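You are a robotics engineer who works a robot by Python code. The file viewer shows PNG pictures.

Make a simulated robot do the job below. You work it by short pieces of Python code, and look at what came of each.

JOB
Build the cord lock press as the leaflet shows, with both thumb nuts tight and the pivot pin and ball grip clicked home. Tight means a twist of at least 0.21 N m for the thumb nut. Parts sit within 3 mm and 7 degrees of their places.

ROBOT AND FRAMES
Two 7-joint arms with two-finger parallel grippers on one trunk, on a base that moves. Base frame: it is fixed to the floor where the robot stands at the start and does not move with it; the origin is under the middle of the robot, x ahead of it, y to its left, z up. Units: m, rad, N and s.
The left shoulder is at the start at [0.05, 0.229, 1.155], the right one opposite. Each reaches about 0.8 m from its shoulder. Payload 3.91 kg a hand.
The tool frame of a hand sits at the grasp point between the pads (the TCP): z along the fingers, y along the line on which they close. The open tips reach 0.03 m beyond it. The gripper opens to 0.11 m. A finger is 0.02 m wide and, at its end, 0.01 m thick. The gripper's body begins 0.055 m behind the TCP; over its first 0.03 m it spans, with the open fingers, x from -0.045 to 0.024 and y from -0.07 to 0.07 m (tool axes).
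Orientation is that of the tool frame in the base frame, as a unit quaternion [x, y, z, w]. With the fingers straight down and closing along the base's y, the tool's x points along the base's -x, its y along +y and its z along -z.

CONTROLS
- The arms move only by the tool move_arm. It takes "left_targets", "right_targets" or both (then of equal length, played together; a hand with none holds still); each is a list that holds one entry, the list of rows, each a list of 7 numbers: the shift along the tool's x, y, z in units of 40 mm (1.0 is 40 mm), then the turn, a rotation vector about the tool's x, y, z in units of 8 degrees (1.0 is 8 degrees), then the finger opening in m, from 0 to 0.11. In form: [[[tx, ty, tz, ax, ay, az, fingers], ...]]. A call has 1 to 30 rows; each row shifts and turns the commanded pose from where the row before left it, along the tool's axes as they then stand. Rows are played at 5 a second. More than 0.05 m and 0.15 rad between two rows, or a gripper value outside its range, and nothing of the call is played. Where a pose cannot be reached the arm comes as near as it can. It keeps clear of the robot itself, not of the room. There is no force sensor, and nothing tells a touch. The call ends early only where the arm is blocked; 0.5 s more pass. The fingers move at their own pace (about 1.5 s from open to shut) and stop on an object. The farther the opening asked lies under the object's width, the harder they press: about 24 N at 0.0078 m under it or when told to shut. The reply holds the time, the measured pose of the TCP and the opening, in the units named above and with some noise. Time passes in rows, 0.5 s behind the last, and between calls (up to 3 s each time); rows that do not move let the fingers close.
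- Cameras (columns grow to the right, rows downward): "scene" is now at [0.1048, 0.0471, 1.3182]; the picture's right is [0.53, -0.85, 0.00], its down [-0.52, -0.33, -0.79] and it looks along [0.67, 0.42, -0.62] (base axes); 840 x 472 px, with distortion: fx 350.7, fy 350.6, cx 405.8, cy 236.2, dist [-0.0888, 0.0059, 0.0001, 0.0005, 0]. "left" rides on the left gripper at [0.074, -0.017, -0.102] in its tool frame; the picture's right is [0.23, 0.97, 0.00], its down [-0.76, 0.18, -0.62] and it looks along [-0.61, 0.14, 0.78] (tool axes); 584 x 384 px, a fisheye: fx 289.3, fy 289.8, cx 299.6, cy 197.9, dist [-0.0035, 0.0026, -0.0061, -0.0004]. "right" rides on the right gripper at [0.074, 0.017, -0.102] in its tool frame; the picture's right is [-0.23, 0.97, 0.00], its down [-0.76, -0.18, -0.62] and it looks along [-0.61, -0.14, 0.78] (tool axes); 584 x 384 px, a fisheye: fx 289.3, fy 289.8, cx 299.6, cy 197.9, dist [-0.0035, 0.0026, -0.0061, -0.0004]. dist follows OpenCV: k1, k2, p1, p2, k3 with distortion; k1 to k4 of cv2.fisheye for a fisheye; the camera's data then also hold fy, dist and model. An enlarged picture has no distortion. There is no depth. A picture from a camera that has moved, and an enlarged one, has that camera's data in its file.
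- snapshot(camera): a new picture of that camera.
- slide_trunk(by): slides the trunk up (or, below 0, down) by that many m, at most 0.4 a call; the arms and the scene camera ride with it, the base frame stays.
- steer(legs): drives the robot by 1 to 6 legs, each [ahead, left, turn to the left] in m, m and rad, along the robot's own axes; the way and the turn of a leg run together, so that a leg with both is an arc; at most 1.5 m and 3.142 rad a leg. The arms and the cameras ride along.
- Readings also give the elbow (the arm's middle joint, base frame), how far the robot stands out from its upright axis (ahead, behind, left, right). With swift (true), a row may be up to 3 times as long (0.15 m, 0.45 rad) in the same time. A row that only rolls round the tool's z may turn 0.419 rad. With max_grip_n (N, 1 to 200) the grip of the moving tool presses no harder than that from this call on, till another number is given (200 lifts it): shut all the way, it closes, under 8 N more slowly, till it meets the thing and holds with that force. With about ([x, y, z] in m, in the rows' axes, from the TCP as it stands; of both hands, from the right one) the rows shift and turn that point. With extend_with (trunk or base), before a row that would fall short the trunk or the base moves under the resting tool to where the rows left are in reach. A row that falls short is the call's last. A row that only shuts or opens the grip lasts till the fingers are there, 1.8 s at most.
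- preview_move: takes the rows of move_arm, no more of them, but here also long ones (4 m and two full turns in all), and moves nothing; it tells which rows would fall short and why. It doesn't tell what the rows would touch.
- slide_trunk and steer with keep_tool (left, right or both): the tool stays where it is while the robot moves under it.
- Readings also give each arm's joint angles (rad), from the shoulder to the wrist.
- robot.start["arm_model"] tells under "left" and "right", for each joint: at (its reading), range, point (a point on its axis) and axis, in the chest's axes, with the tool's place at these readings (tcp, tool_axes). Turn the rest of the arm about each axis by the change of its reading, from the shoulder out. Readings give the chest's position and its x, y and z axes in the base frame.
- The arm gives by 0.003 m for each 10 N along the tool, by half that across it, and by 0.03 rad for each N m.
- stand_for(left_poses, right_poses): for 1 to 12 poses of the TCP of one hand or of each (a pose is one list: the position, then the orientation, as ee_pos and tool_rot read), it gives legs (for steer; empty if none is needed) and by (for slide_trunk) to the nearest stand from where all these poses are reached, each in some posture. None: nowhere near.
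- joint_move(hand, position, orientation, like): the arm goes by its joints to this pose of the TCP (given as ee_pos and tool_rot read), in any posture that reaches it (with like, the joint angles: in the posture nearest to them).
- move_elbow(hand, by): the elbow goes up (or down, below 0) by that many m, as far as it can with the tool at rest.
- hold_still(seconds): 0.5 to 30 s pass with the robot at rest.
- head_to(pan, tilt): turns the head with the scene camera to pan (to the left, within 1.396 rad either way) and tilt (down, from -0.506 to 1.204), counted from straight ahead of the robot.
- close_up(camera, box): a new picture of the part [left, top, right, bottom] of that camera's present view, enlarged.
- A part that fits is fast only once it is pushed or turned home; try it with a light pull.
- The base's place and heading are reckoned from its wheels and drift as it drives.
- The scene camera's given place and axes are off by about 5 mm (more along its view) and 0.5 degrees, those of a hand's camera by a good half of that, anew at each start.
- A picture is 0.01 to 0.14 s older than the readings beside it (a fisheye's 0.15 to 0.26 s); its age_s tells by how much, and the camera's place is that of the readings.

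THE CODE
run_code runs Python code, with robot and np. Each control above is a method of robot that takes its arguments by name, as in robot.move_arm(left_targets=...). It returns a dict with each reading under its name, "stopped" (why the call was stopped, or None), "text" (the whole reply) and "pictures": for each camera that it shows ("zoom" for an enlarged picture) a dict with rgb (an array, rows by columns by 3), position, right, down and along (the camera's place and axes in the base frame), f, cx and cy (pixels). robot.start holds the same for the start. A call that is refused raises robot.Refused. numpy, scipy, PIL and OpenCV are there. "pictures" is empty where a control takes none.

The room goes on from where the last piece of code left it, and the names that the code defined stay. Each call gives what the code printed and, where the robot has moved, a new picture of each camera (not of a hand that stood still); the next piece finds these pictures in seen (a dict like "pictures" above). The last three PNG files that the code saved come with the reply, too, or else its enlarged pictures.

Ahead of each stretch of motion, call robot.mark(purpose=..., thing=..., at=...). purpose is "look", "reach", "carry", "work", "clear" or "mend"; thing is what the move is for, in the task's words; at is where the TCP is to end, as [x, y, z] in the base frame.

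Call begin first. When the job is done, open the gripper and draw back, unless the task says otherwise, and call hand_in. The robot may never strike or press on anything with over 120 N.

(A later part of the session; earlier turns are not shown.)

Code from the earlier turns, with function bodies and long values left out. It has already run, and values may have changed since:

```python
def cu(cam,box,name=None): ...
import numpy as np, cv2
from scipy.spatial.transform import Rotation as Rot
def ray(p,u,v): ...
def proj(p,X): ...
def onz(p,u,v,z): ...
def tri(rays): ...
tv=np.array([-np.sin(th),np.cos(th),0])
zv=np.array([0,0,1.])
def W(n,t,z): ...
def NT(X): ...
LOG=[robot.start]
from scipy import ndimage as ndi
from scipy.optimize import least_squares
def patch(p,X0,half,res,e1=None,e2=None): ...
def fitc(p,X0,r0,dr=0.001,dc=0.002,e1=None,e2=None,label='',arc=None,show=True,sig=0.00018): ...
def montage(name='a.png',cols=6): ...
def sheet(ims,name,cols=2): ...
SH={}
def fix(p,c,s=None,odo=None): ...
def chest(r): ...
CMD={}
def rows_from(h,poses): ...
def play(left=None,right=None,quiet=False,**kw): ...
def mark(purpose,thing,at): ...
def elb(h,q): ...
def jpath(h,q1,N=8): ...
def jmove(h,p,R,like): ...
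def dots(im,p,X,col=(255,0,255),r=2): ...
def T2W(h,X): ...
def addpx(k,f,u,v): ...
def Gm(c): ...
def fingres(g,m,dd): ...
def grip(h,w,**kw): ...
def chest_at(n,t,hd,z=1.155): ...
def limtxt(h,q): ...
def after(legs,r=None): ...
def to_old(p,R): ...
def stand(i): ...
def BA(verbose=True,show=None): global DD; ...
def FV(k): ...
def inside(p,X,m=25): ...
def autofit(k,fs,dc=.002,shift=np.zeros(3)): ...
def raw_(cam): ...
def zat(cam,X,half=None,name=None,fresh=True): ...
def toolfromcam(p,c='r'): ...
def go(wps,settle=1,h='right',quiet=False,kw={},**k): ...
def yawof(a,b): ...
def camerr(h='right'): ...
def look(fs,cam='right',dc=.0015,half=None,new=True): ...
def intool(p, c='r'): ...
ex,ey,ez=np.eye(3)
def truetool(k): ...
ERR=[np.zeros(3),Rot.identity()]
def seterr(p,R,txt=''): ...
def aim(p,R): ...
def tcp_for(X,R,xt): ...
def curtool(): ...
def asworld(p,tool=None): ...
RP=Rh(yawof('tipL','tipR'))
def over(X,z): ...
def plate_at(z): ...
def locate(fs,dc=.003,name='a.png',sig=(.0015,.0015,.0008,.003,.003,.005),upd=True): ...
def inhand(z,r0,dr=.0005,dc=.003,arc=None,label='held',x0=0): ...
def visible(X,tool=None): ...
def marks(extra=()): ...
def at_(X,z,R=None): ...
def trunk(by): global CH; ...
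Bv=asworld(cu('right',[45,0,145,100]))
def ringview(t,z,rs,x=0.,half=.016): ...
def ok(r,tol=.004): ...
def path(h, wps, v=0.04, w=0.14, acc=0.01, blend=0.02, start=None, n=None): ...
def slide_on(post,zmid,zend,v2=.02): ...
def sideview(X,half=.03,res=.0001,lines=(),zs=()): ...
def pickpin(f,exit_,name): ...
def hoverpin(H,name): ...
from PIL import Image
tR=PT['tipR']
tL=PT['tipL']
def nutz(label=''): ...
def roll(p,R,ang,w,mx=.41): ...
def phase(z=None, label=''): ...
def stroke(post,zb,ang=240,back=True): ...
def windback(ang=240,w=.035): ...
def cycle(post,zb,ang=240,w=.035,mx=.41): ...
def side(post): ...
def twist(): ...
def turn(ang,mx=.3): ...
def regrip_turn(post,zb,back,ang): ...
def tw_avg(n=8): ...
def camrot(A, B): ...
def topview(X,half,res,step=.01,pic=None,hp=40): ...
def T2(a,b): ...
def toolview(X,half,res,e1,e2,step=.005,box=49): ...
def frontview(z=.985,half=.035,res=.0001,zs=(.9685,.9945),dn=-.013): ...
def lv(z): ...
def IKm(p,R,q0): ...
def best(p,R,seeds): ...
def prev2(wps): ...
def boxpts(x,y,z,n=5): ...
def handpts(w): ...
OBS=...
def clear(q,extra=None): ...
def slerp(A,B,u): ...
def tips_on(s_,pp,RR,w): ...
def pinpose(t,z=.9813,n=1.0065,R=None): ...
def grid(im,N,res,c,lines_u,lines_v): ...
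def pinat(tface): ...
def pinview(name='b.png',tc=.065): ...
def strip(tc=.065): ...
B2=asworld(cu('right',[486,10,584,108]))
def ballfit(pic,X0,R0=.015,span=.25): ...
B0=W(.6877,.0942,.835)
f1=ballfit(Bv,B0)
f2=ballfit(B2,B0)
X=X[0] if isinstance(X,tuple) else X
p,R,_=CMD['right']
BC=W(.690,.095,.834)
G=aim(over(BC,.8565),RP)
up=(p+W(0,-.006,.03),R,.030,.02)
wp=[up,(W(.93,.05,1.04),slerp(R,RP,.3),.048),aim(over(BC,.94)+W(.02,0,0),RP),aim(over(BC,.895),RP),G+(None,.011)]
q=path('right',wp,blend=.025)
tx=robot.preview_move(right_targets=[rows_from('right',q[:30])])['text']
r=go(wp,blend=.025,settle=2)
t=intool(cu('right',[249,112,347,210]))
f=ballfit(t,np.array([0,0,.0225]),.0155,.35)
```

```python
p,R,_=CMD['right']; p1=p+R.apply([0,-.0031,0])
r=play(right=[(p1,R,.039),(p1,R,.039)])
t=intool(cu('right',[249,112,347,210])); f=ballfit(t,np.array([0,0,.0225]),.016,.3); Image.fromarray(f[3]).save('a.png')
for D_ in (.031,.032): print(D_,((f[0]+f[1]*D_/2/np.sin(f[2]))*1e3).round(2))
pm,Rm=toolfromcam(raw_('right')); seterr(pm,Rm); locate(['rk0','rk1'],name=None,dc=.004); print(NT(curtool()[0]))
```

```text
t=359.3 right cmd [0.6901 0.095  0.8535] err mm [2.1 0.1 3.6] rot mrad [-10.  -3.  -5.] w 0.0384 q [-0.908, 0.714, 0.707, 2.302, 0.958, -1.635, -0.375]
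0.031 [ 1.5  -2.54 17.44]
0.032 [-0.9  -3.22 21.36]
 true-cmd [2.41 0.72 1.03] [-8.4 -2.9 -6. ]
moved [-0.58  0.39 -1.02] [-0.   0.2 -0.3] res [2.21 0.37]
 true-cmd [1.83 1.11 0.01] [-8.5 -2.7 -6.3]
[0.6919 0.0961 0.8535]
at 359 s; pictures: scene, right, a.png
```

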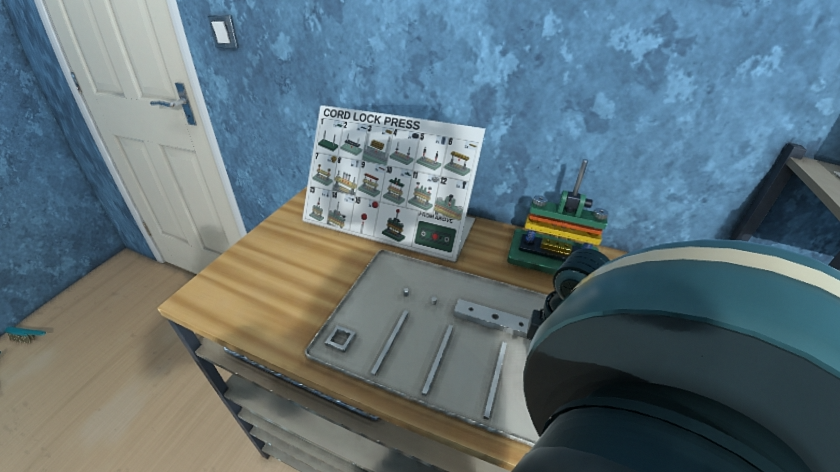

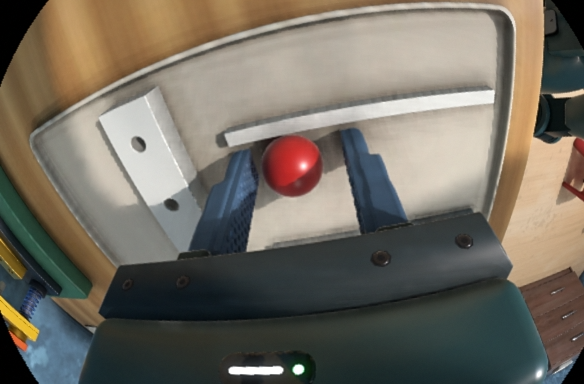

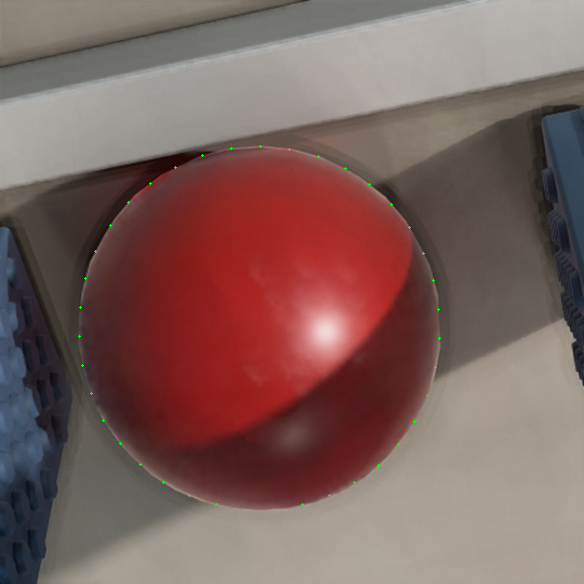

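```python
r=robot.hold_still(seconds=.5); LOG.append(r)
t=intool(cu('right',[249,112,347,210])); f=ballfit(t,np.array([0,0,.0225]),.016,.3); Image.fromarray(f[3]).save('a.png')
for D_ in (.031,.032): print(D_,((f[0]+f[1]*D_/2/np.sin(f[2]))*1e3).round(2))
pm,Rm=toolfromcam(raw_('right')); seterr(pm,Rm); locate(['rk0','rk1'],name=None,dc=.004); print(NT(curtool()[0]))
```

```text
0.031 [ 1.87  0.42 17.45]
0.032 [-0.51 -0.16 21.37]
 true-cmd [2.31 0.72 1.19] [-7.8 -3.5 -5.4]
moved [ 1.52  0.15 -0.19] [-0.1 -0.  -0.3] res [2.77 0.18]
 true-cmd [3.84 0.87 1.  ] [-7.9 -3.5 -5.7]
[0.6939 0.0959 0.8545]
at 360 s; pictures: scene, a.png
```

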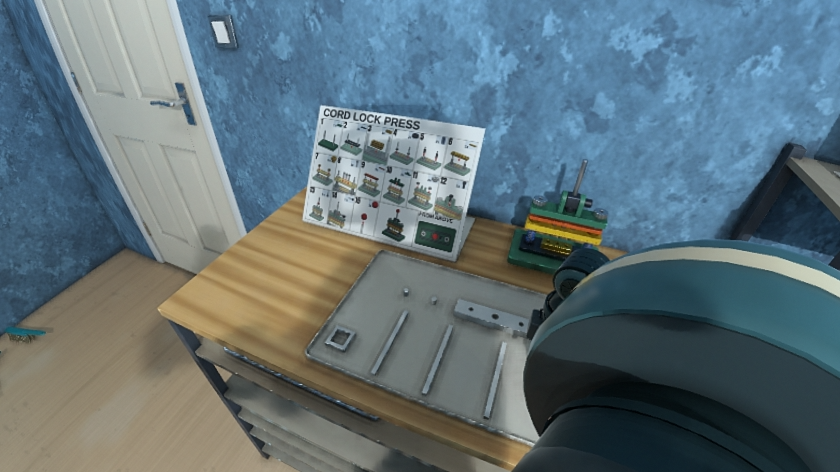

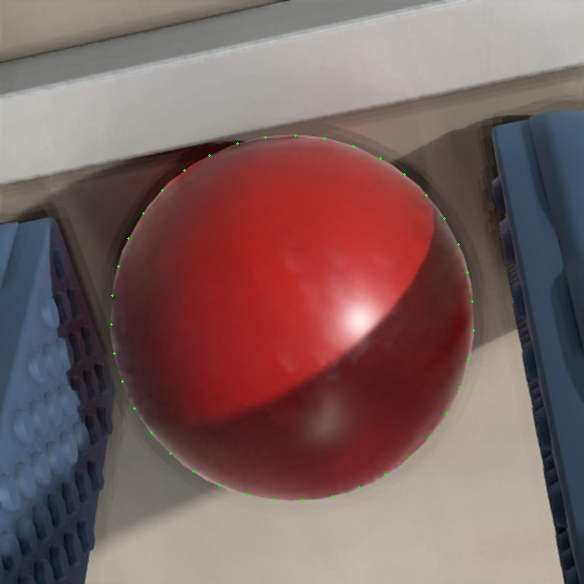

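```python
p,R,_=CMD['right']; r=play(right=[(p,R,0.),(p,R,0.)]); assert .028<r['right_width']<.034
hold=np.array([-.0003,0,.0211]); ERR[0]=W(.002,-.0003,.002); ERR[1]=Rot.from_rotvec(W(-.004,-.003,-.004))
RT=W(1.0066,.0988,1.0725)
wp=[(p+.035*zv,R),at_(W(.80,.095,0),1.0),at_(W(.93,.097,0),1.115),at_(RT,1.12)]
q=path('right',wp,blend=.04); tx=robot.preview_move(right_targets=[rows_from('right',q[:30])])['text']; print(tx); assert 'every row' in tx
mark('carry','ball grip',at_(RT,1.075)[0]); r=go(wp,blend=.04,settle=3); print([l for l in r['text'].split('\n') if 'reach' in l])
t=intool(cu('right',[239,92,357,210])); f=ballfit(t,hold,.016,.2); Image.fromarray(f[3]).save('a.png')
for D_ in (.0315,.032): print(D_,((f[0]+f[1]*D_/2/np.sin(f[2]))*1e3).round(2))
SB=fix(zat('scene',over(RT,1.095),60,'b.png'),'s',SH[('s',9)])
```

```text
t=361.0 right cmd [0.6901 0.095  0.8535] err mm [1.9 0.1 3.8] rot mrad [-10.  -3.  -5.] w 0.0307 q [-0.908, 0.714, 0.707, 2.302, 0.958, -1.635, -0.375]
right hand would fall short: row 11 (row 11: joint 1, 6 at its end (1 is at the shoulder); short by 0.02 m and 0.0 rad; another posture of the arm reaches the last pose; with extend_with the robot looks for a place from which the rows are in reach)
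Traceback (most recent call last):
  File "code168", line 6, in <module>
    q=path('right',wp,blend=.04); tx=robot.preview_move(right_targets=[rows_from('right',q[:30])])['text']; print(tx); assert 'every row' in tx
                                                                                                                              ^^^^^^^^^^^^^^^^^
AssertionError
at 361 s; pictures: scene, right
```

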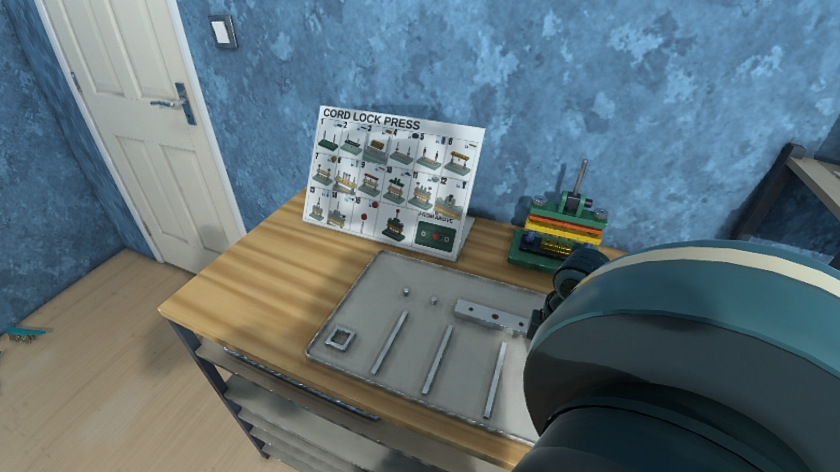

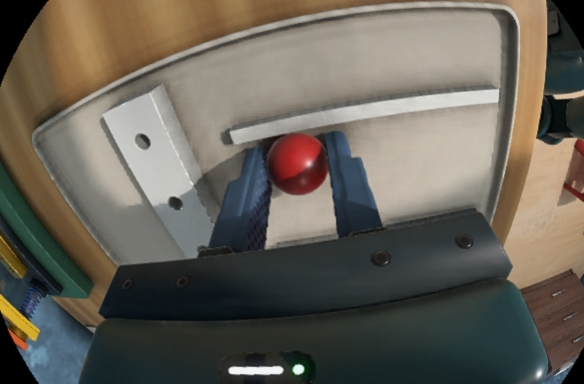

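```python
p,R,_=CMD['right']
cands={
'low then up':[(p+.035*zv,R),at_(W(.86,.095,0),.96),at_(W(.95,.097,0),1.08),at_(W(.975,.098,0),1.118),at_(RT,1.12)],
'left':[(p+.035*zv,R),at_(W(.82,.16,0),.98),at_(W(.95,.13,0),1.115),at_(RT,1.12)],
'right':[(p+.035*zv,R),at_(W(.84,.03,0),.98),at_(W(.95,.06,0),1.115),at_(RT,1.12)],
'flat':[(p+.035*zv,R),at_(W(.90,.095,0),.93),at_(W(.955,.097,0),1.04),at_(W(.965,.098,0),1.118),at_(RT,1.12)]}
for k,wp in cands.items():
    q=path('right',wp+[at_(RT,1.07)],blend=.04); print(k,len(q),robot.preview_move(right_targets=[rows_from('right',q[:30])])['text'])
CH=chest(LOG[-1])
for z in (1.12,1.075):
    G=at_(RT,z)
    for q,m in best(G[0],G[1],[[-.6,1.5,.8,.9,1.5,-1.7,-1],[.5,1.7,-.7,.9,1.7,-1.5,-1],[-.9,1.3,1.2,.9,1.3,-1.9,-1]]): print(z,q.round(2),round(m,2),elb('right',q).round(2))
```

```text
low then up 16 every row is in reach
left 17 every row is in reach
right 17 right hand would fall short: row 12 (row 12: joint 1, 6 at its end (1 is at the shoulder); short by 0.026 m and 0.0 rad; another posture of the arm reaches the last pose; with extend_with the robot looks for a place from which the rows are in reach)
flat 18 every row is in reach
1.12 [-0.28  2.02 -0.12  0.81  2.18 -1.59 -1.17] 0.42 [ 0.72 -0.    1.31]
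1.075 [-0.23  1.87 -0.    0.9   1.96 -1.57 -1.09] 0.43 [ 0.73 -0.02  1.28]
at 361 s; pictures: scene
```

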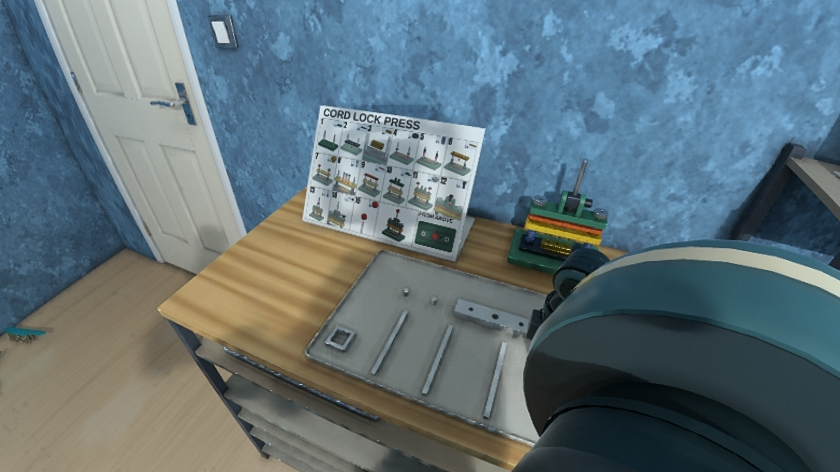

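```python
wp=cands['low then up']; q=path('right',wp,blend=.04); clear([(a,b,.031) for a,b,c in q[2:]],np.array([hold+[0,0,.016]]))
tx=robot.preview_move(right_targets=[rows_from('right',q[:30])])['text']; print(tx); assert 'every row' in tx
mark('carry','ball grip',at_(RT,1.075)[0]); r=go(wp,blend=.04,settle=3); print([l for l in r['text'].split('\n') if 'reach' in l])
t=intool(cu('right',[239,92,357,210])); f=ballfit(t,hold,.016,.2); Image.fromarray(f[3]).save('a.png')
for D_ in (.0315,.032): print(D_,((f[0]+f[1]*D_/2/np.sin(f[2]))*1e3).round(2))
SB=fix(zat('scene',over(RT,1.095),60,'b.png'),'s',SH[('s',9)])
```

```text
{'wall': (30, 12), 'leaflet': (126, 4), 'plates': (74, 6), 'base': (117, 4), 'cheekR': (57, 7), 'cheekL': (58, 7), 'rod': (24, 9), 'nutR': (84, 6), 'nutL': (87, 6), 'tray': (23, 0), 'ball': (11, 0)} wrist dist 0.283 0.575 13 rows
every row is in reach
t=364.7 right cmd [1.0046 0.0988 1.1391] err mm [1.6 1.7 6. ] rot mrad [-10.  -5.  -3.] w 0.0307 q [-0.702, 1.761, 1.021, 0.803, 1.452, -1.895, -1.089]
[]
0.0315 [ 0.39  0.19 19.93]
0.032 [-0.81 -0.1  21.9 ]
at 365 s; pictures: scene, right, a.png, b.png
```

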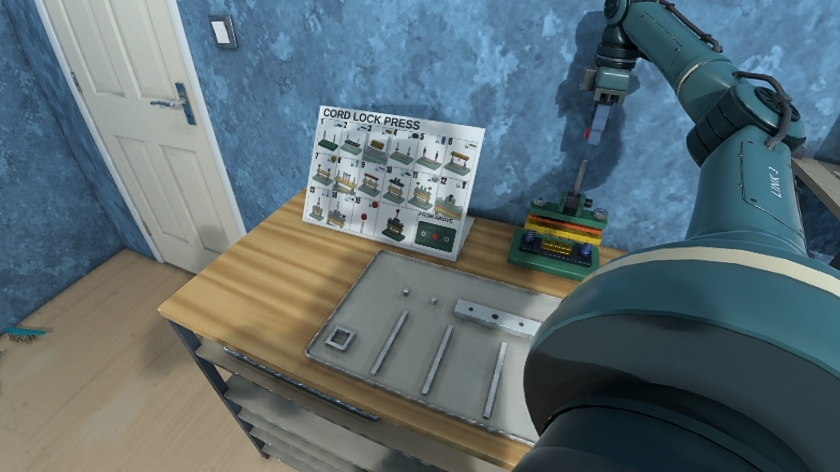

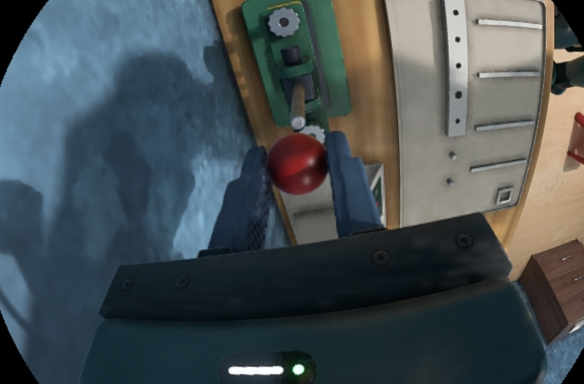

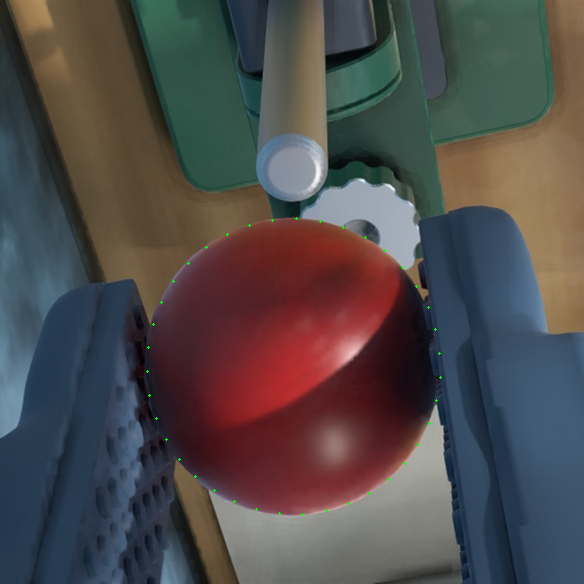

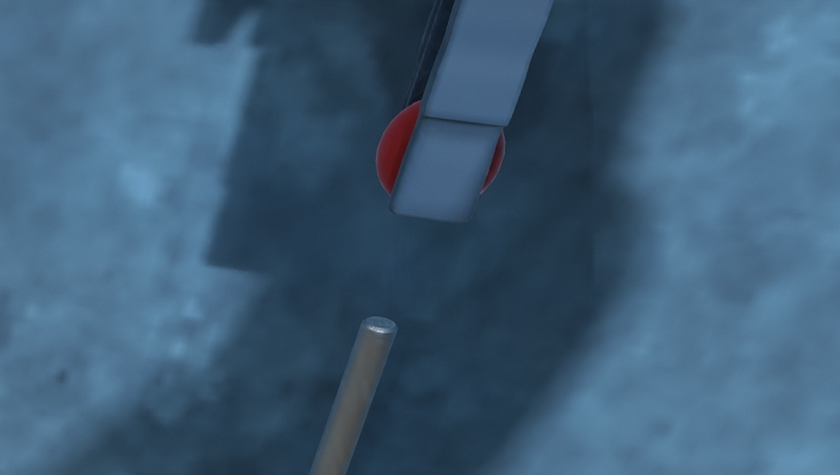

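```python
pm,Rm=toolfromcam(raw_('right')); seterr(pm,Rm); pp,RR=locate(['nR','rk0','rk1','rk2','rk3','rk4'],name=None,dc=.005)
HB=asworld(cu('right',[249,75,347,173]))
Xr,r_=fitc(HB,RT,.0035,dr=.0004,dc=.004,label='rod top'); print('rod top (hand cam)',NT(Xr),r_)
hold=np.array([-.0005,0,.0213]); Xb=pp+RR.apply(hold); print('ball',NT(Xb),'axis',NT(RR.apply(ez)))
montage('a.png')
im,N,_,_=patch(SB,W(1.0066,.0988,1.10),.045,.0001,-tv,-zv); im=grid(im,N,.0001,0,(0,),(.0275,)); 
cv2.circle(im,(int(round(N-(NT(Xb)[1]-.0988)/.0001)),int(round(N-(Xb[2]-1.10)/.0001))),162,(0,255,0),1); Image.fromarray(im).save('b.png')
```

```text
true-cmd [0.74 0.24 4.15] [-9.4 -3.  -4.2]
moved [ 0.94  0.25 -0.14] [ 0.7 -0.7 -0.3] res [0.06 0.4  0.12 0.12 0.34 0.27]
 true-cmd [1.67 0.49 4.01] [-8.8 -3.6 -4.5]
rod top (hand cam) [1.0067 0.099  1.0725] 0.0039069979699413405
ball [1.0063 0.0997 1.1218] axis [ 0.0006 -0.0048 -1.    ]
at 365 s; pictures: a.png, b.png
```

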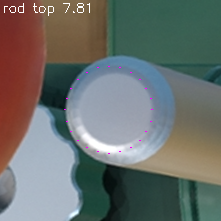

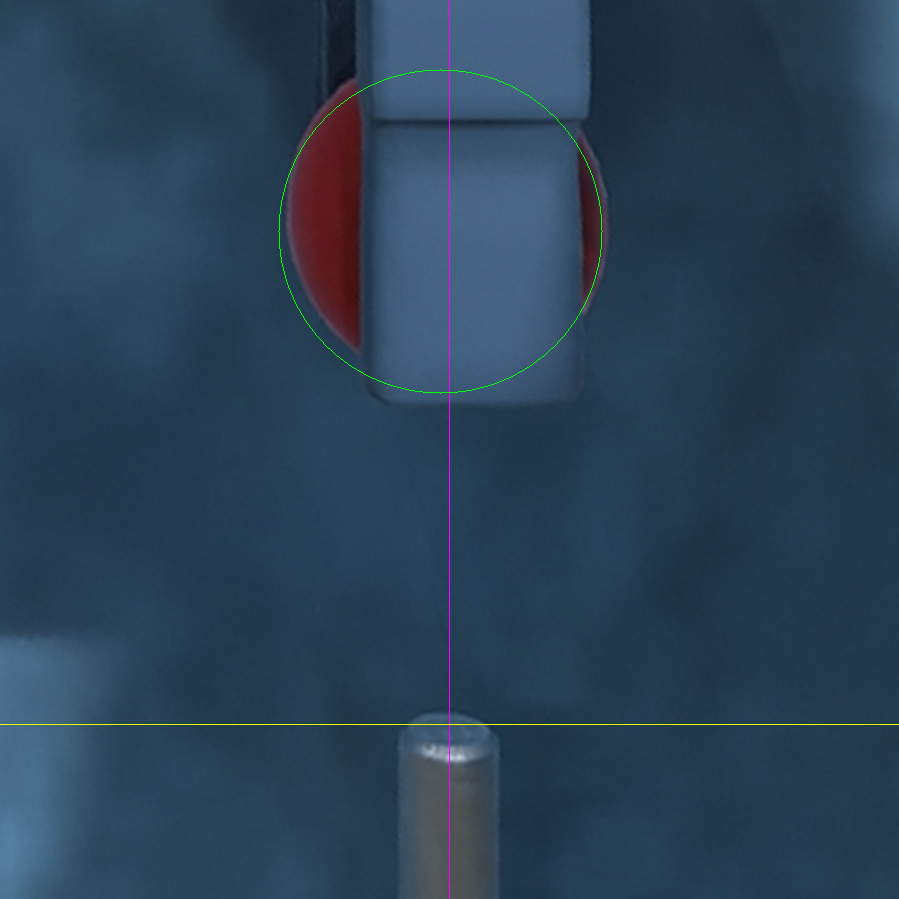

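```python
p,R,_=CMD['right']; PB=p+W(.0003,0,0); GAP=.0512
def ballat(d): return (PB-(GAP-d)*zv,R)    # d: ball's centre above the rod's top
def ballview(name='b.png'):
    S_=fix(zat('scene',W(1.0066,.0988,1.065),45),'s',SH[('s',9)])
    im,N,_,_=patch(S_,W(1.0066,.0988,1.0717),.035,.0001,-tv,-zv); im=grid(im,N,.0001,0,(0,),(0,))
    if name: Image.fromarray(im).save(name)
    return im
mark('work','ball grip',ballat(0)[0])
r=go([ballat(.017)+(None,.014),ballat(.005)+(None,.004)],acc=.006,blend=.002,settle=2)
ballview(); camerr(); t=intool(cu('right',[239,92,357,210])); f=ballfit(t,hold,.016,.2); Image.fromarray(f[3]).save('a.png'); print(((f[0]+f[1]*.016/np.sin(f[2]))*1e3).round(2))
```

```text
t=366.6 right cmd [1.0049 0.0988 1.0929] err mm [0.9 1.5 4.9] rot mrad [-10.  -3.  -5.] w 0.0307 q [-0.749, 1.684, 0.979, 0.892, 1.489, -1.801, -1.049]
   cam-based err [2.1 0.5 4.1] [-9.  -3.6 -5.6] age 0.235
[-0.8  -0.08 21.91]
at 367 s; pictures: scene, right, b.png, a.png
```

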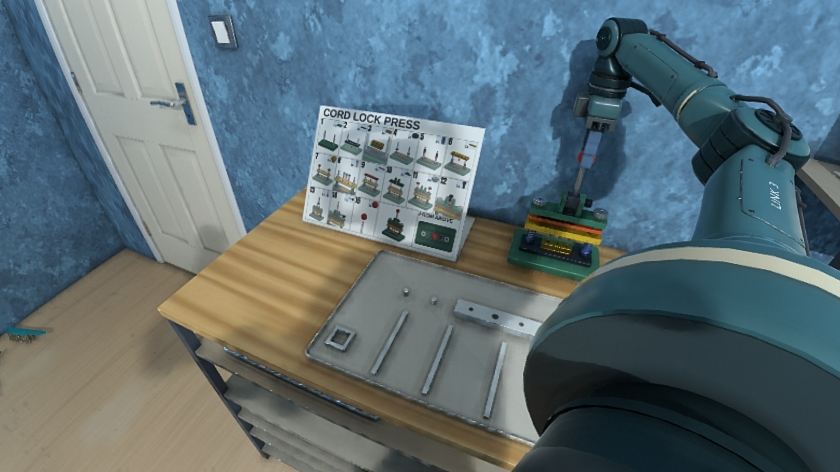

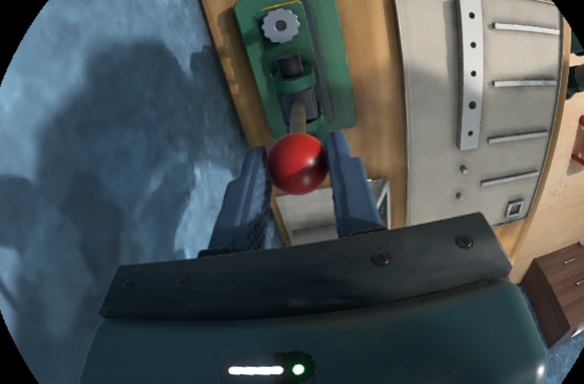

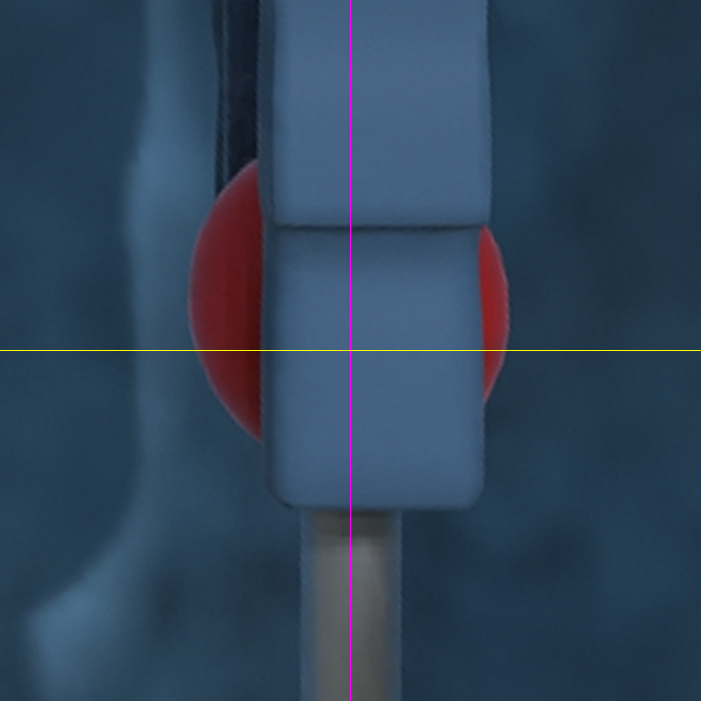

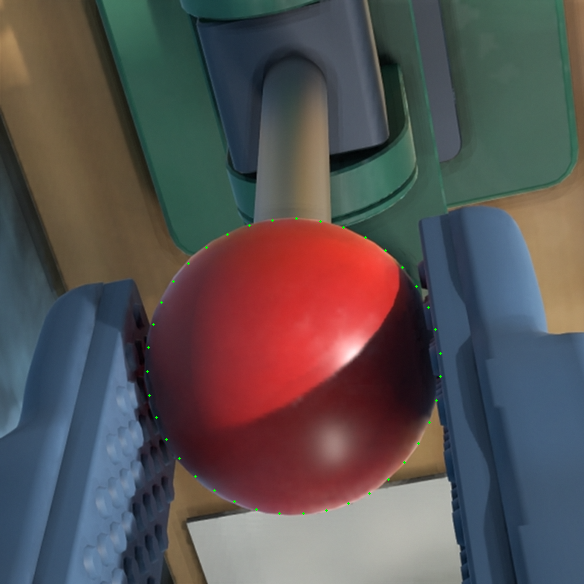

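```python
def ballstate(d):
    im=ballview(None); t=intool(cu('right',[239,92,357,210])); f=ballfit(t,hold,.016,.2); c=(f[0]+f[1]*(.017/-f[1][1] if False else .016/np.sin(f[2])))
    col=im[:,400:440].astype(float).mean((1,2)); g=np.gradient(ndi.gaussian_filter1d(col,1.5)); j=150+np.argmin(g[150:420])
    print('cmd d %.1f'%(d*1e3),'finger step row',j,'-> d %.1f'%(4.2-(j-225)*.1),'ball in hand',(c*1e3).round(2)); return im[100:650,150:550]
S=[ballstate(.005)]
for d in (-.004,-.009):
    r=go([ballat(d)],v=.003,acc=.003,settle=2); S.append(ballstate(d))
sheet(S,'b.png',3)
```

```text
cmd d 5.0 finger step row 352 -> d -8.5 ball in hand [-0.78 -0.08 21.87]
t=367.9 right cmd [1.0049 0.0988 1.0839] err mm [0.  3.8 9.7] rot mrad [ -6. -10.  -3.] w 0.0307 q [-0.756, 1.679, 0.972, 0.902, 1.492, -1.785, -1.044]
cmd d -4.0 finger step row 352 -> d -8.5 ball in hand [-0.77 -0.08 21.85]
t=369.0 right cmd [1.0049 0.0988 1.0789] err mm [-0.4  4.4 14.6] rot mrad [ -5. -11.  -3.] w 0.0307 q [-0.756, 1.677, 0.972, 0.904, 1.494, -1.782, -1.044]
cmd d -9.0 finger step row 352 -> d -8.5 ball in hand [-0.74 -0.07 21.78]
at 369 s; pictures: scene, right, b.png
```

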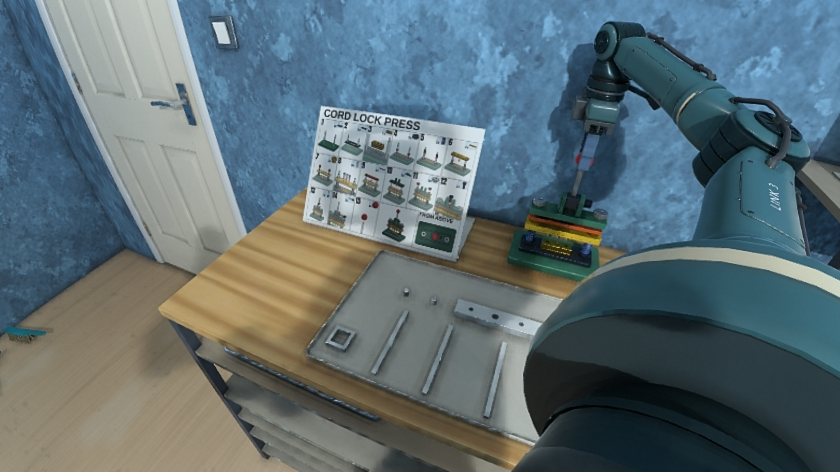

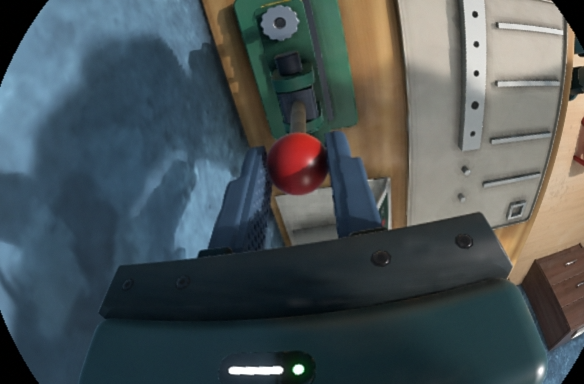

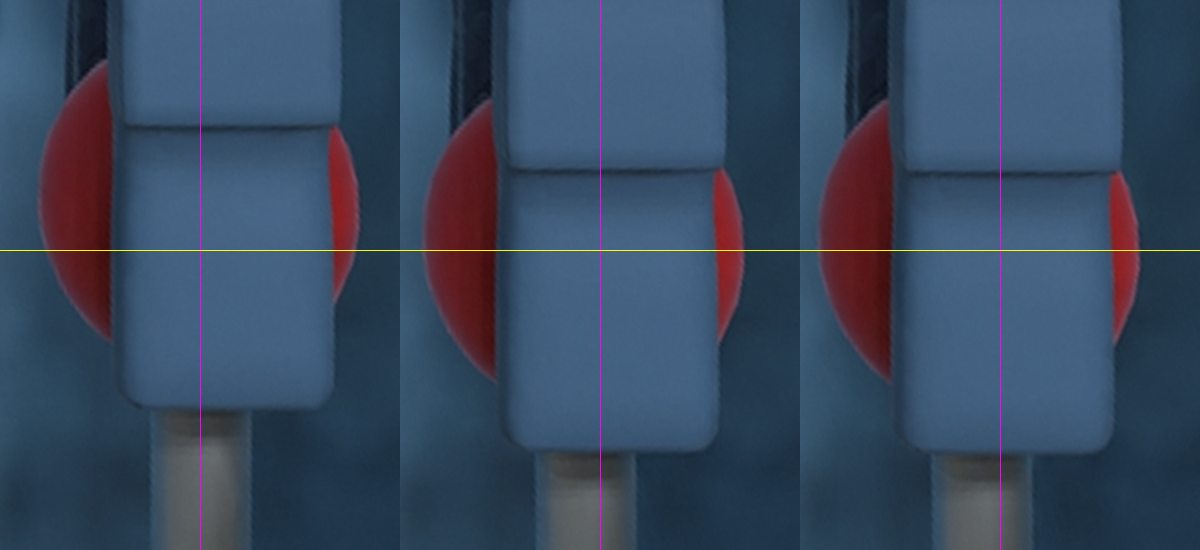

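```python
Lf=fix(cu('scene',[320,190,420,246]),'s',SH[('s',9)]); Image.fromarray(Lf['rgb']).save('a.png')
Lw=fix(cu('scene',[296,100,496,266]),'s',SH[('s',9)]); Image.fromarray(Lw['rgb']).save('b.png'); print(Lw['rgb'].shape,Lf['rgb'].shape)
```

```text
(475, 840, 3) (475, 840, 3)
at 369 s; pictures: a.png, b.png
```

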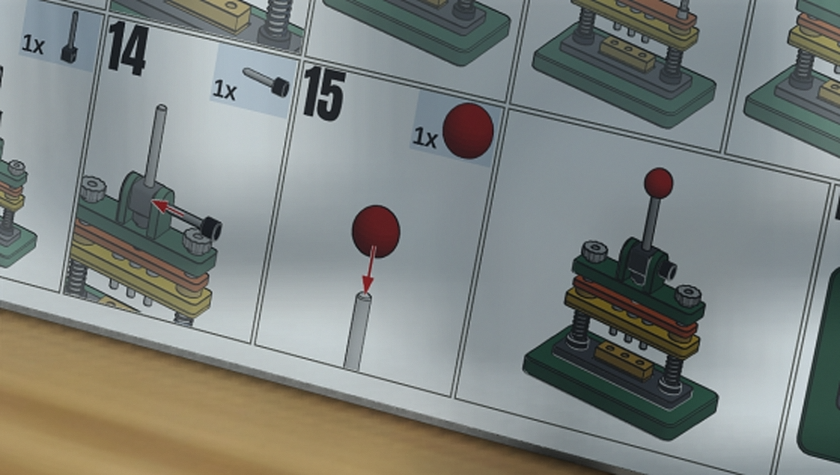

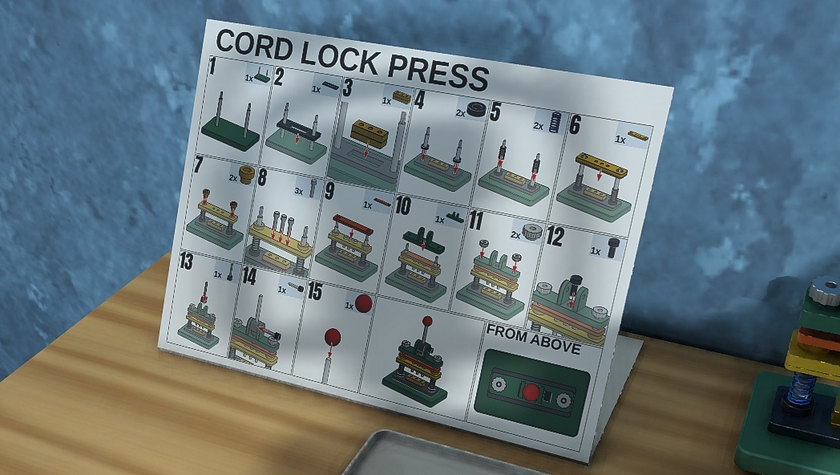

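```python
D4=np.array([ray(Lw,u,v)[1] for u,v in ((208,19),(674,87),(592,464),(158,349))])
s4=np.linalg.solve(np.c_[D4[1],-D4[2],D4[3]],D4[0]); Q=np.array([D4[0],s4[0]*D4[1],s4[1]*D4[2],s4[2]*D4[3]]); E1=Q[1]-Q[0]; E2=Q[3]-Q[0]
print('aspect',np.linalg.norm(E1)/np.linalg.norm(E2),'angle',np.degrees(np.arccos(E1@E2/np.linalg.norm(E1)/np.linalg.norm(E2))))
e1=E1/np.linalg.norm(E1); e2=E2/np.linalg.norm(E2); res=np.linalg.norm(E2)/2400
ims=[]
for (a,b) in ((.265,.83),(.60,.80)):
    X=Lw['position']+Q[0]+a*E1+b*E2
    u,v=proj(fix(raw_('scene'),'s',SH[('s',9)]),X)[0]
    Z=fix(cu('scene',[int(u-70),int(v-39),int(u+70),int(v+39)]),'s',SH[('s',9)]); X=Z['position']+Q[0]+a*E1+b*E2
    ims.append(patch(Z,X,res*380,res,e1,e2)[0])
sheet(ims,'a.png')
```

```text
aspect 1.3890944040599438 angle 89.25060525765815
at 369 s; pictures: a.png
```

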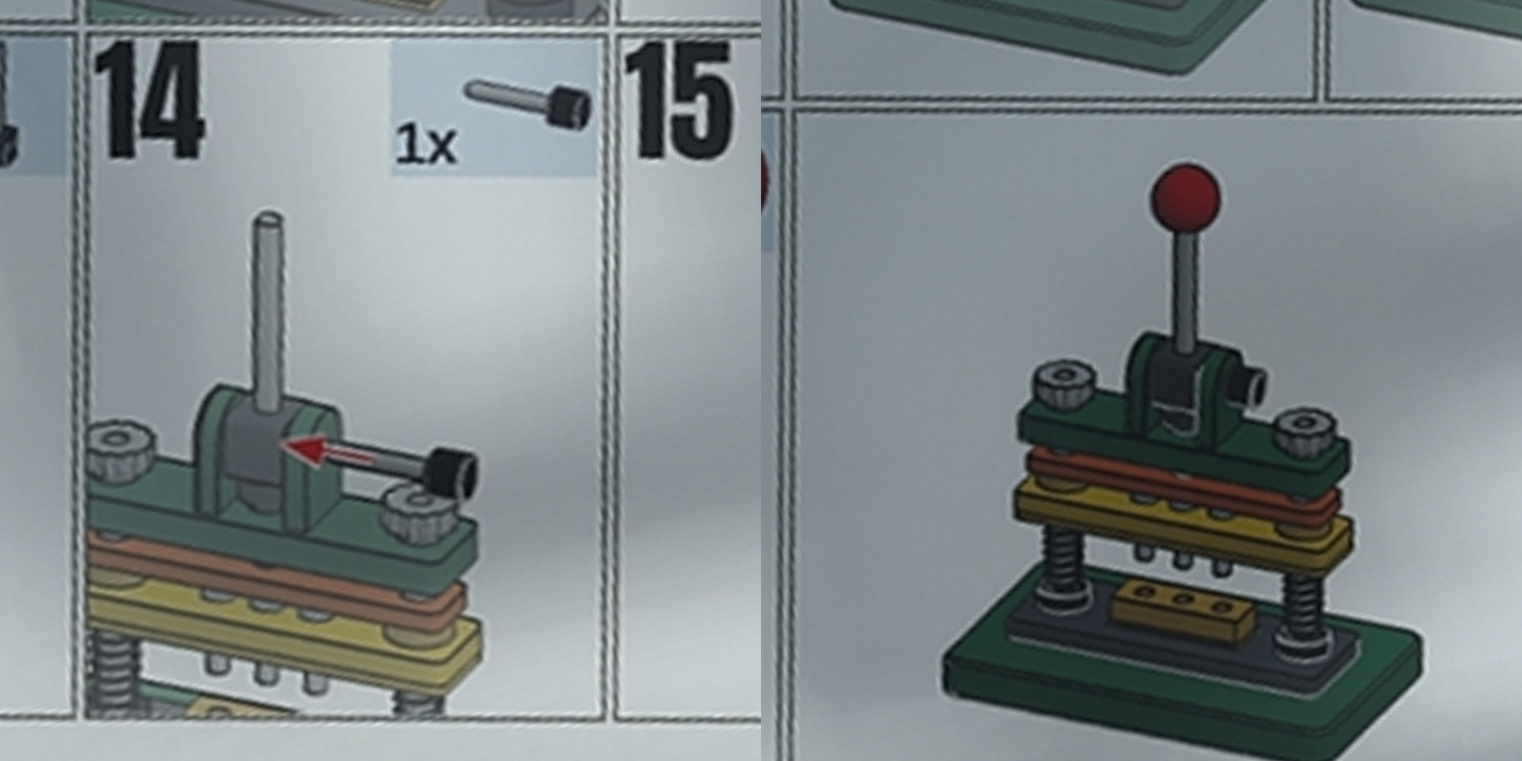

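```python
S=[ballview(None)[100:650,150:550]]
r=go([ballat(.0055)],v=.005,acc=.004,settle=3); camerr(); S.append(ballview(None)[100:650,150:550])
t=intool(cu('right',[239,92,357,210])); f=ballfit(t,hold,.016,.2); print(((f[0]+f[1]*.016/np.sin(f[2]))*1e3).round(2))
sheet(S,'b.png',3); pinview('a.png')
```

```text
t=370.5 right cmd [1.0049 0.0988 1.0934] err mm [1.6 0.2 2.2] rot mrad [-7.  0. -2.] w 0.0307 q [-0.744, 1.684, 0.969, 0.888, 1.494, -1.798, -1.052]
   cam-based err [1.8 0.7 0.4] [-4.8  0.3 -4.3] age 0.242
[-0.73 -0.07 21.79]
at 371 s; pictures: scene, b.png, a.png
```

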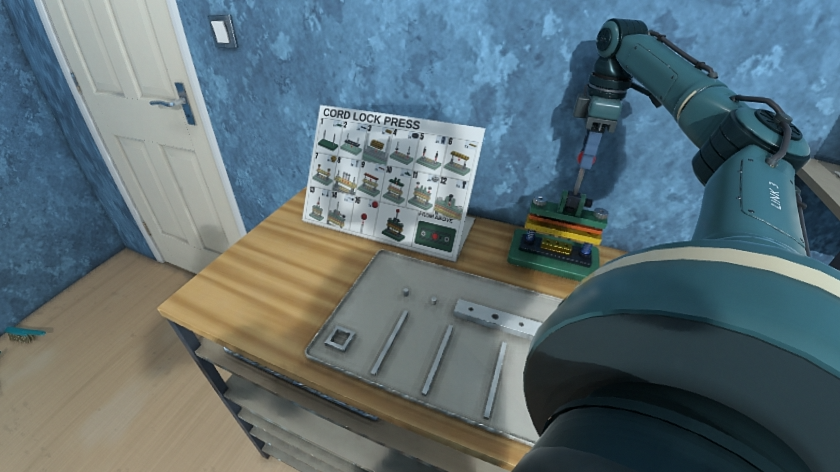

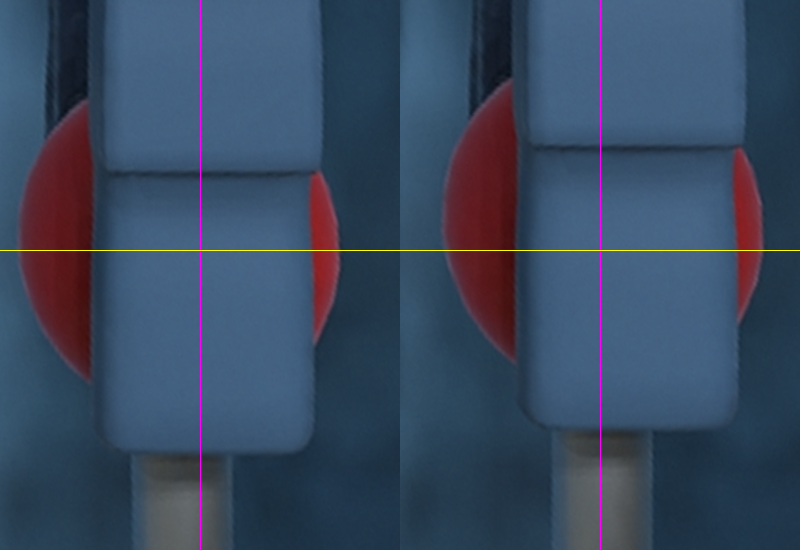

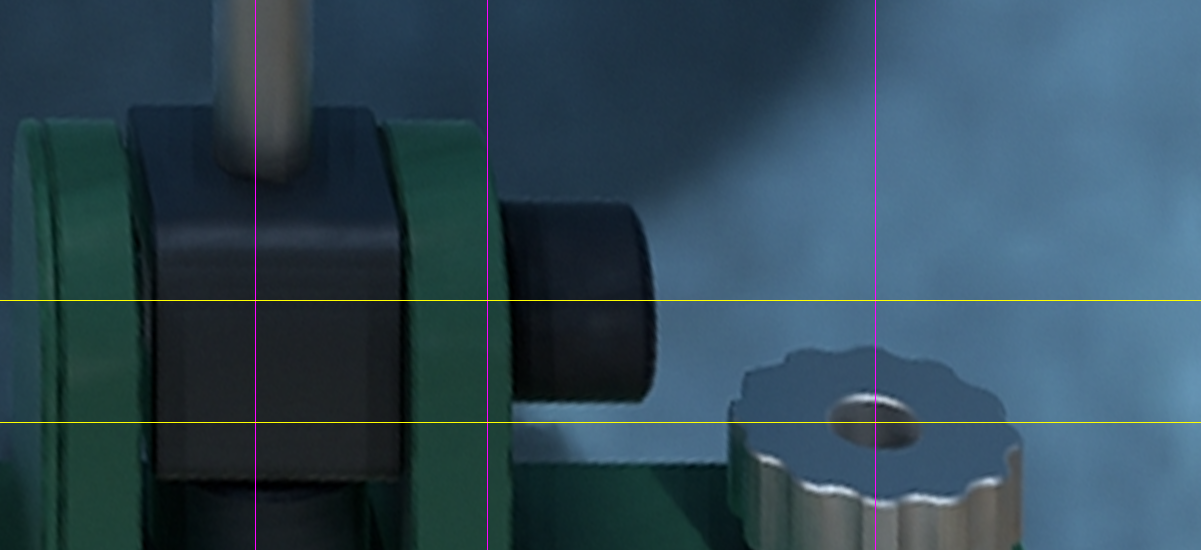

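```python
pN,R=ballat(.0015); END=W(.84,.13,1.03)
wp=[(pN+W(0,.012,.036),R,.05,.02),(W(.95,.125,1.125),R,.06),(END,R,.08)]
q=[(pN,R,0.),(pN,R,.05)]+path('right',wp,blend=.02,start=(pN,R,.05))
OBS['ballon']=((.9905,1.0225),(.083,.115),(1.05,1.089)); clear(q[2:])
tx=robot.preview_move(right_targets=[rows_from('right',q[:30])])['text']; print(tx); assert 'every row' in tx
r=play(right=[((pN+CMD['right'][0])/2,R,0.),(pN,R,0.)])
mark('clear','ball grip',END); r=play(right=[(pN,R,.05)]); r=go(wp,blend=.02,settle=2); print([l for l in r['text'].split('\n') if 'reach' in l])
zat('scene',W(1.0066,.1,.96),95,'a.png'); zat('right',W(1.0066,.1,.96),110,'b.png')
```

```text
{'wall': (30, 0), 'leaflet': (96, 9), 'plates': (94, 6), 'base': (158, 9), 'cheekR': (72, 0), 'cheekL': (69, 5), 'rod': (18, 0), 'nutR': (108, 0), 'nutL': (91, 6), 'tray': (161, 9), 'ball': (170, 9), 'ballon': (5, 2)} wrist dist 0.398 0.569 10 rows
every row is in reach
t=371.7 right cmd [1.0049 0.0988 1.0894] err mm [2.  1.9 6. ] rot mrad [-4. -3. -3.] w 0.0307 q [-0.747, 1.682, 0.965, 0.892, 1.497, -1.789, -1.051]
t=373.2 right cmd [1.0049 0.0988 1.0894] err mm [1.9 1.8 5.9] rot mrad [-4. -3. -3.] w 0.0494 q [-0.745, 1.681, 0.965, 0.894, 1.497, -1.791, -1.051]
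t=375.7 right cmd [0.84 0.13 1.03] err mm [0.9 2.5 4. ] rot mrad [-3. -5. -3.] w 0.0796 q [-0.714, 1.227, 1.061, 1.848, 1.393, -1.939, -0.478]
[]
at 376 s; pictures: scene, right, a.png, b.png
```

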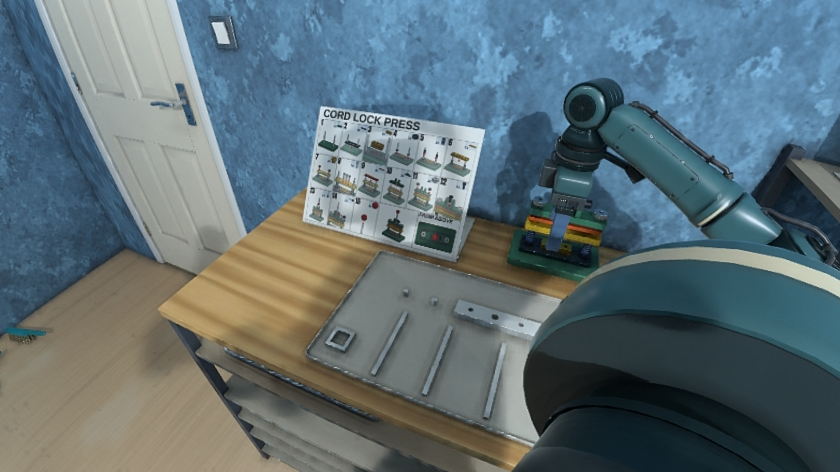

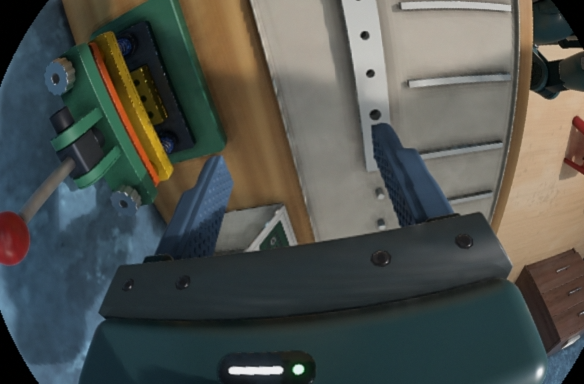

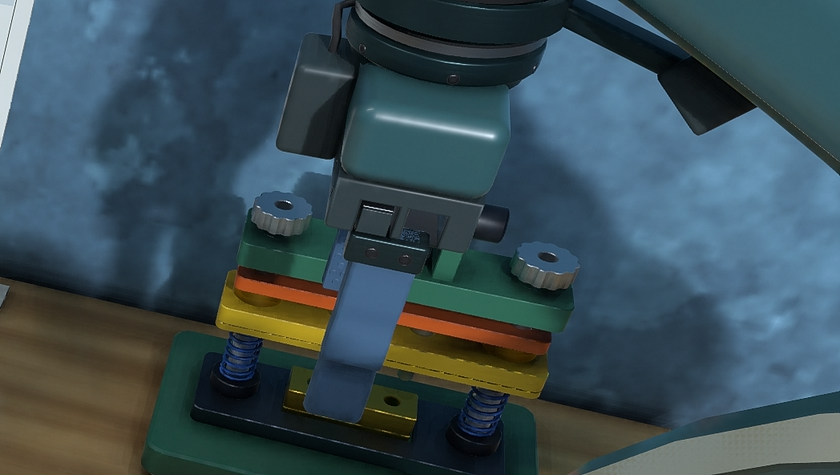

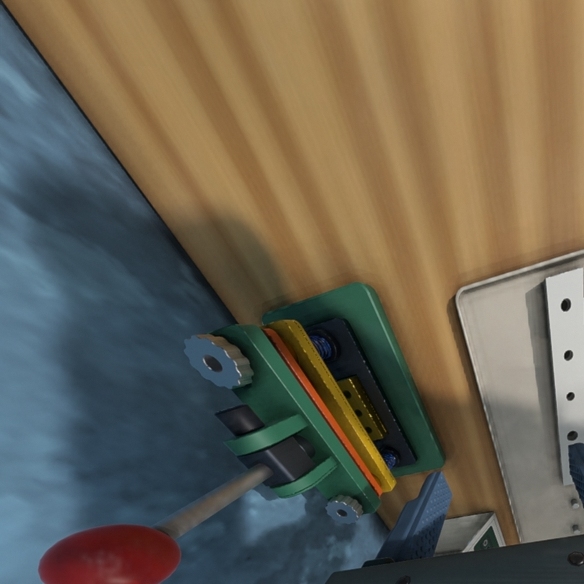

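```python
pm,Rm=toolfromcam(raw_('right')); seterr(pm,Rm); pp,RR=locate(['rk0','rk1','rk2','rk3','nR','nL'],name=None,dc=.004)
F1=asworld(cu('right',[0,130,140,270])); Xb=W(1.0066,.0988,1.073)
f=ballfit(F1,Xb,.016,.3); c=f[0]+f[1]*((Xb-f[0])@f[1]); print('ball on ray',NT(c),'off ray mm',(NT(c-Xb)*1e3).round(1),'by size',NT(f[0]+f[1]*.016/np.sin(f[2])))
im=f[3].copy()
for z in np.arange(.995,1.06,.005):
    u,v=proj(F1,W(1.0066,.0988,z))[0]; cv2.circle(im,(int(u),int(v)),2,(255,0,255),-1)
Image.fromarray(im).save('a.png')
F2=asworld(cu('right',[20,20,220,220])); a,N,_,_=patch(F2,W(1.0066,.0995,.96),.13,.0003,-tv,-zv); Image.fromarray(a).save('b.png')
sheet([side(tL),side(tR)],'c.png')
```

```text
true-cmd [1.29 1.29 2.53] [-4.6 -4.4 -4.4]
outside rk2
moved [1.17 1.35 1.1 ] [-0.  -1.2  1.5] res [0.36 0.13 0.46 0.08 0.31]
 true-cmd [2.46 2.64 3.63] [-4.6 -5.6 -3. ]
ball on ray [1.0065 0.0994 1.0731] off ray mm [-0.1  0.6  0.1] by size [1.0093 0.1    1.0721]
at 376 s; pictures: a.png, b.png, c.png
```

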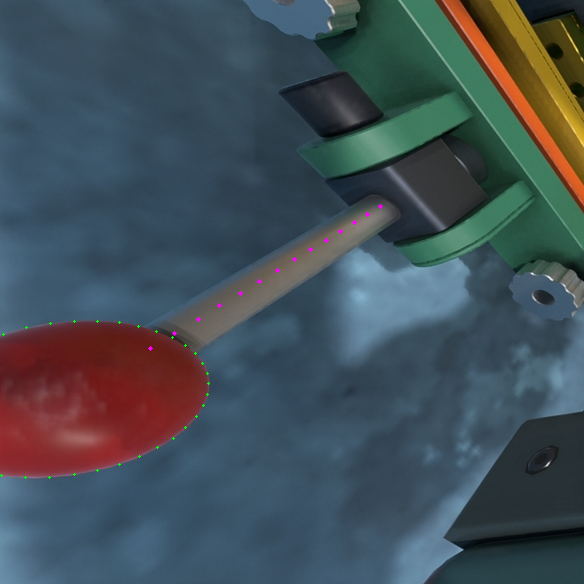

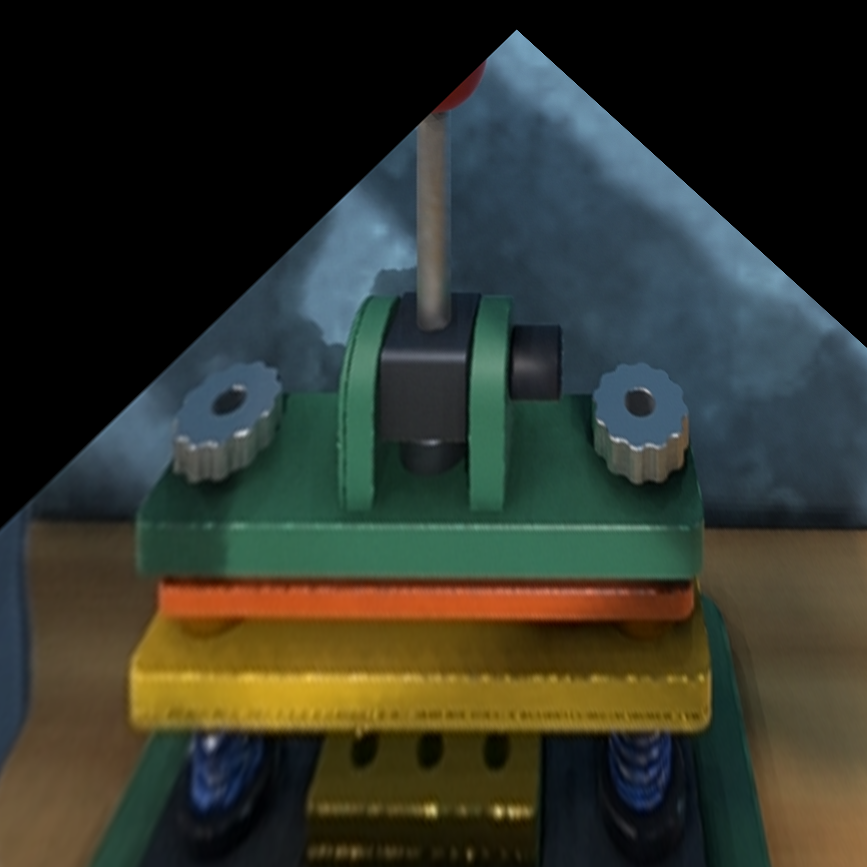

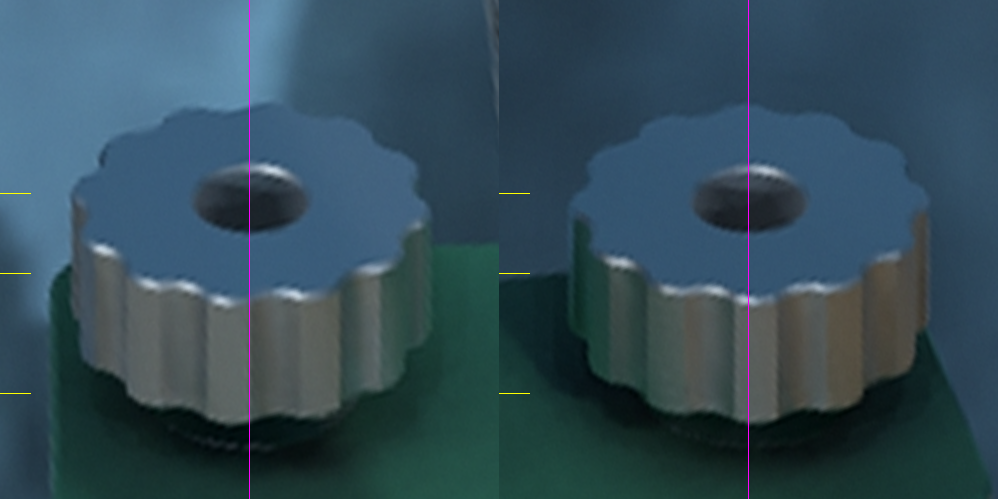

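Request:
hand_in()

```text
Handed in.
```

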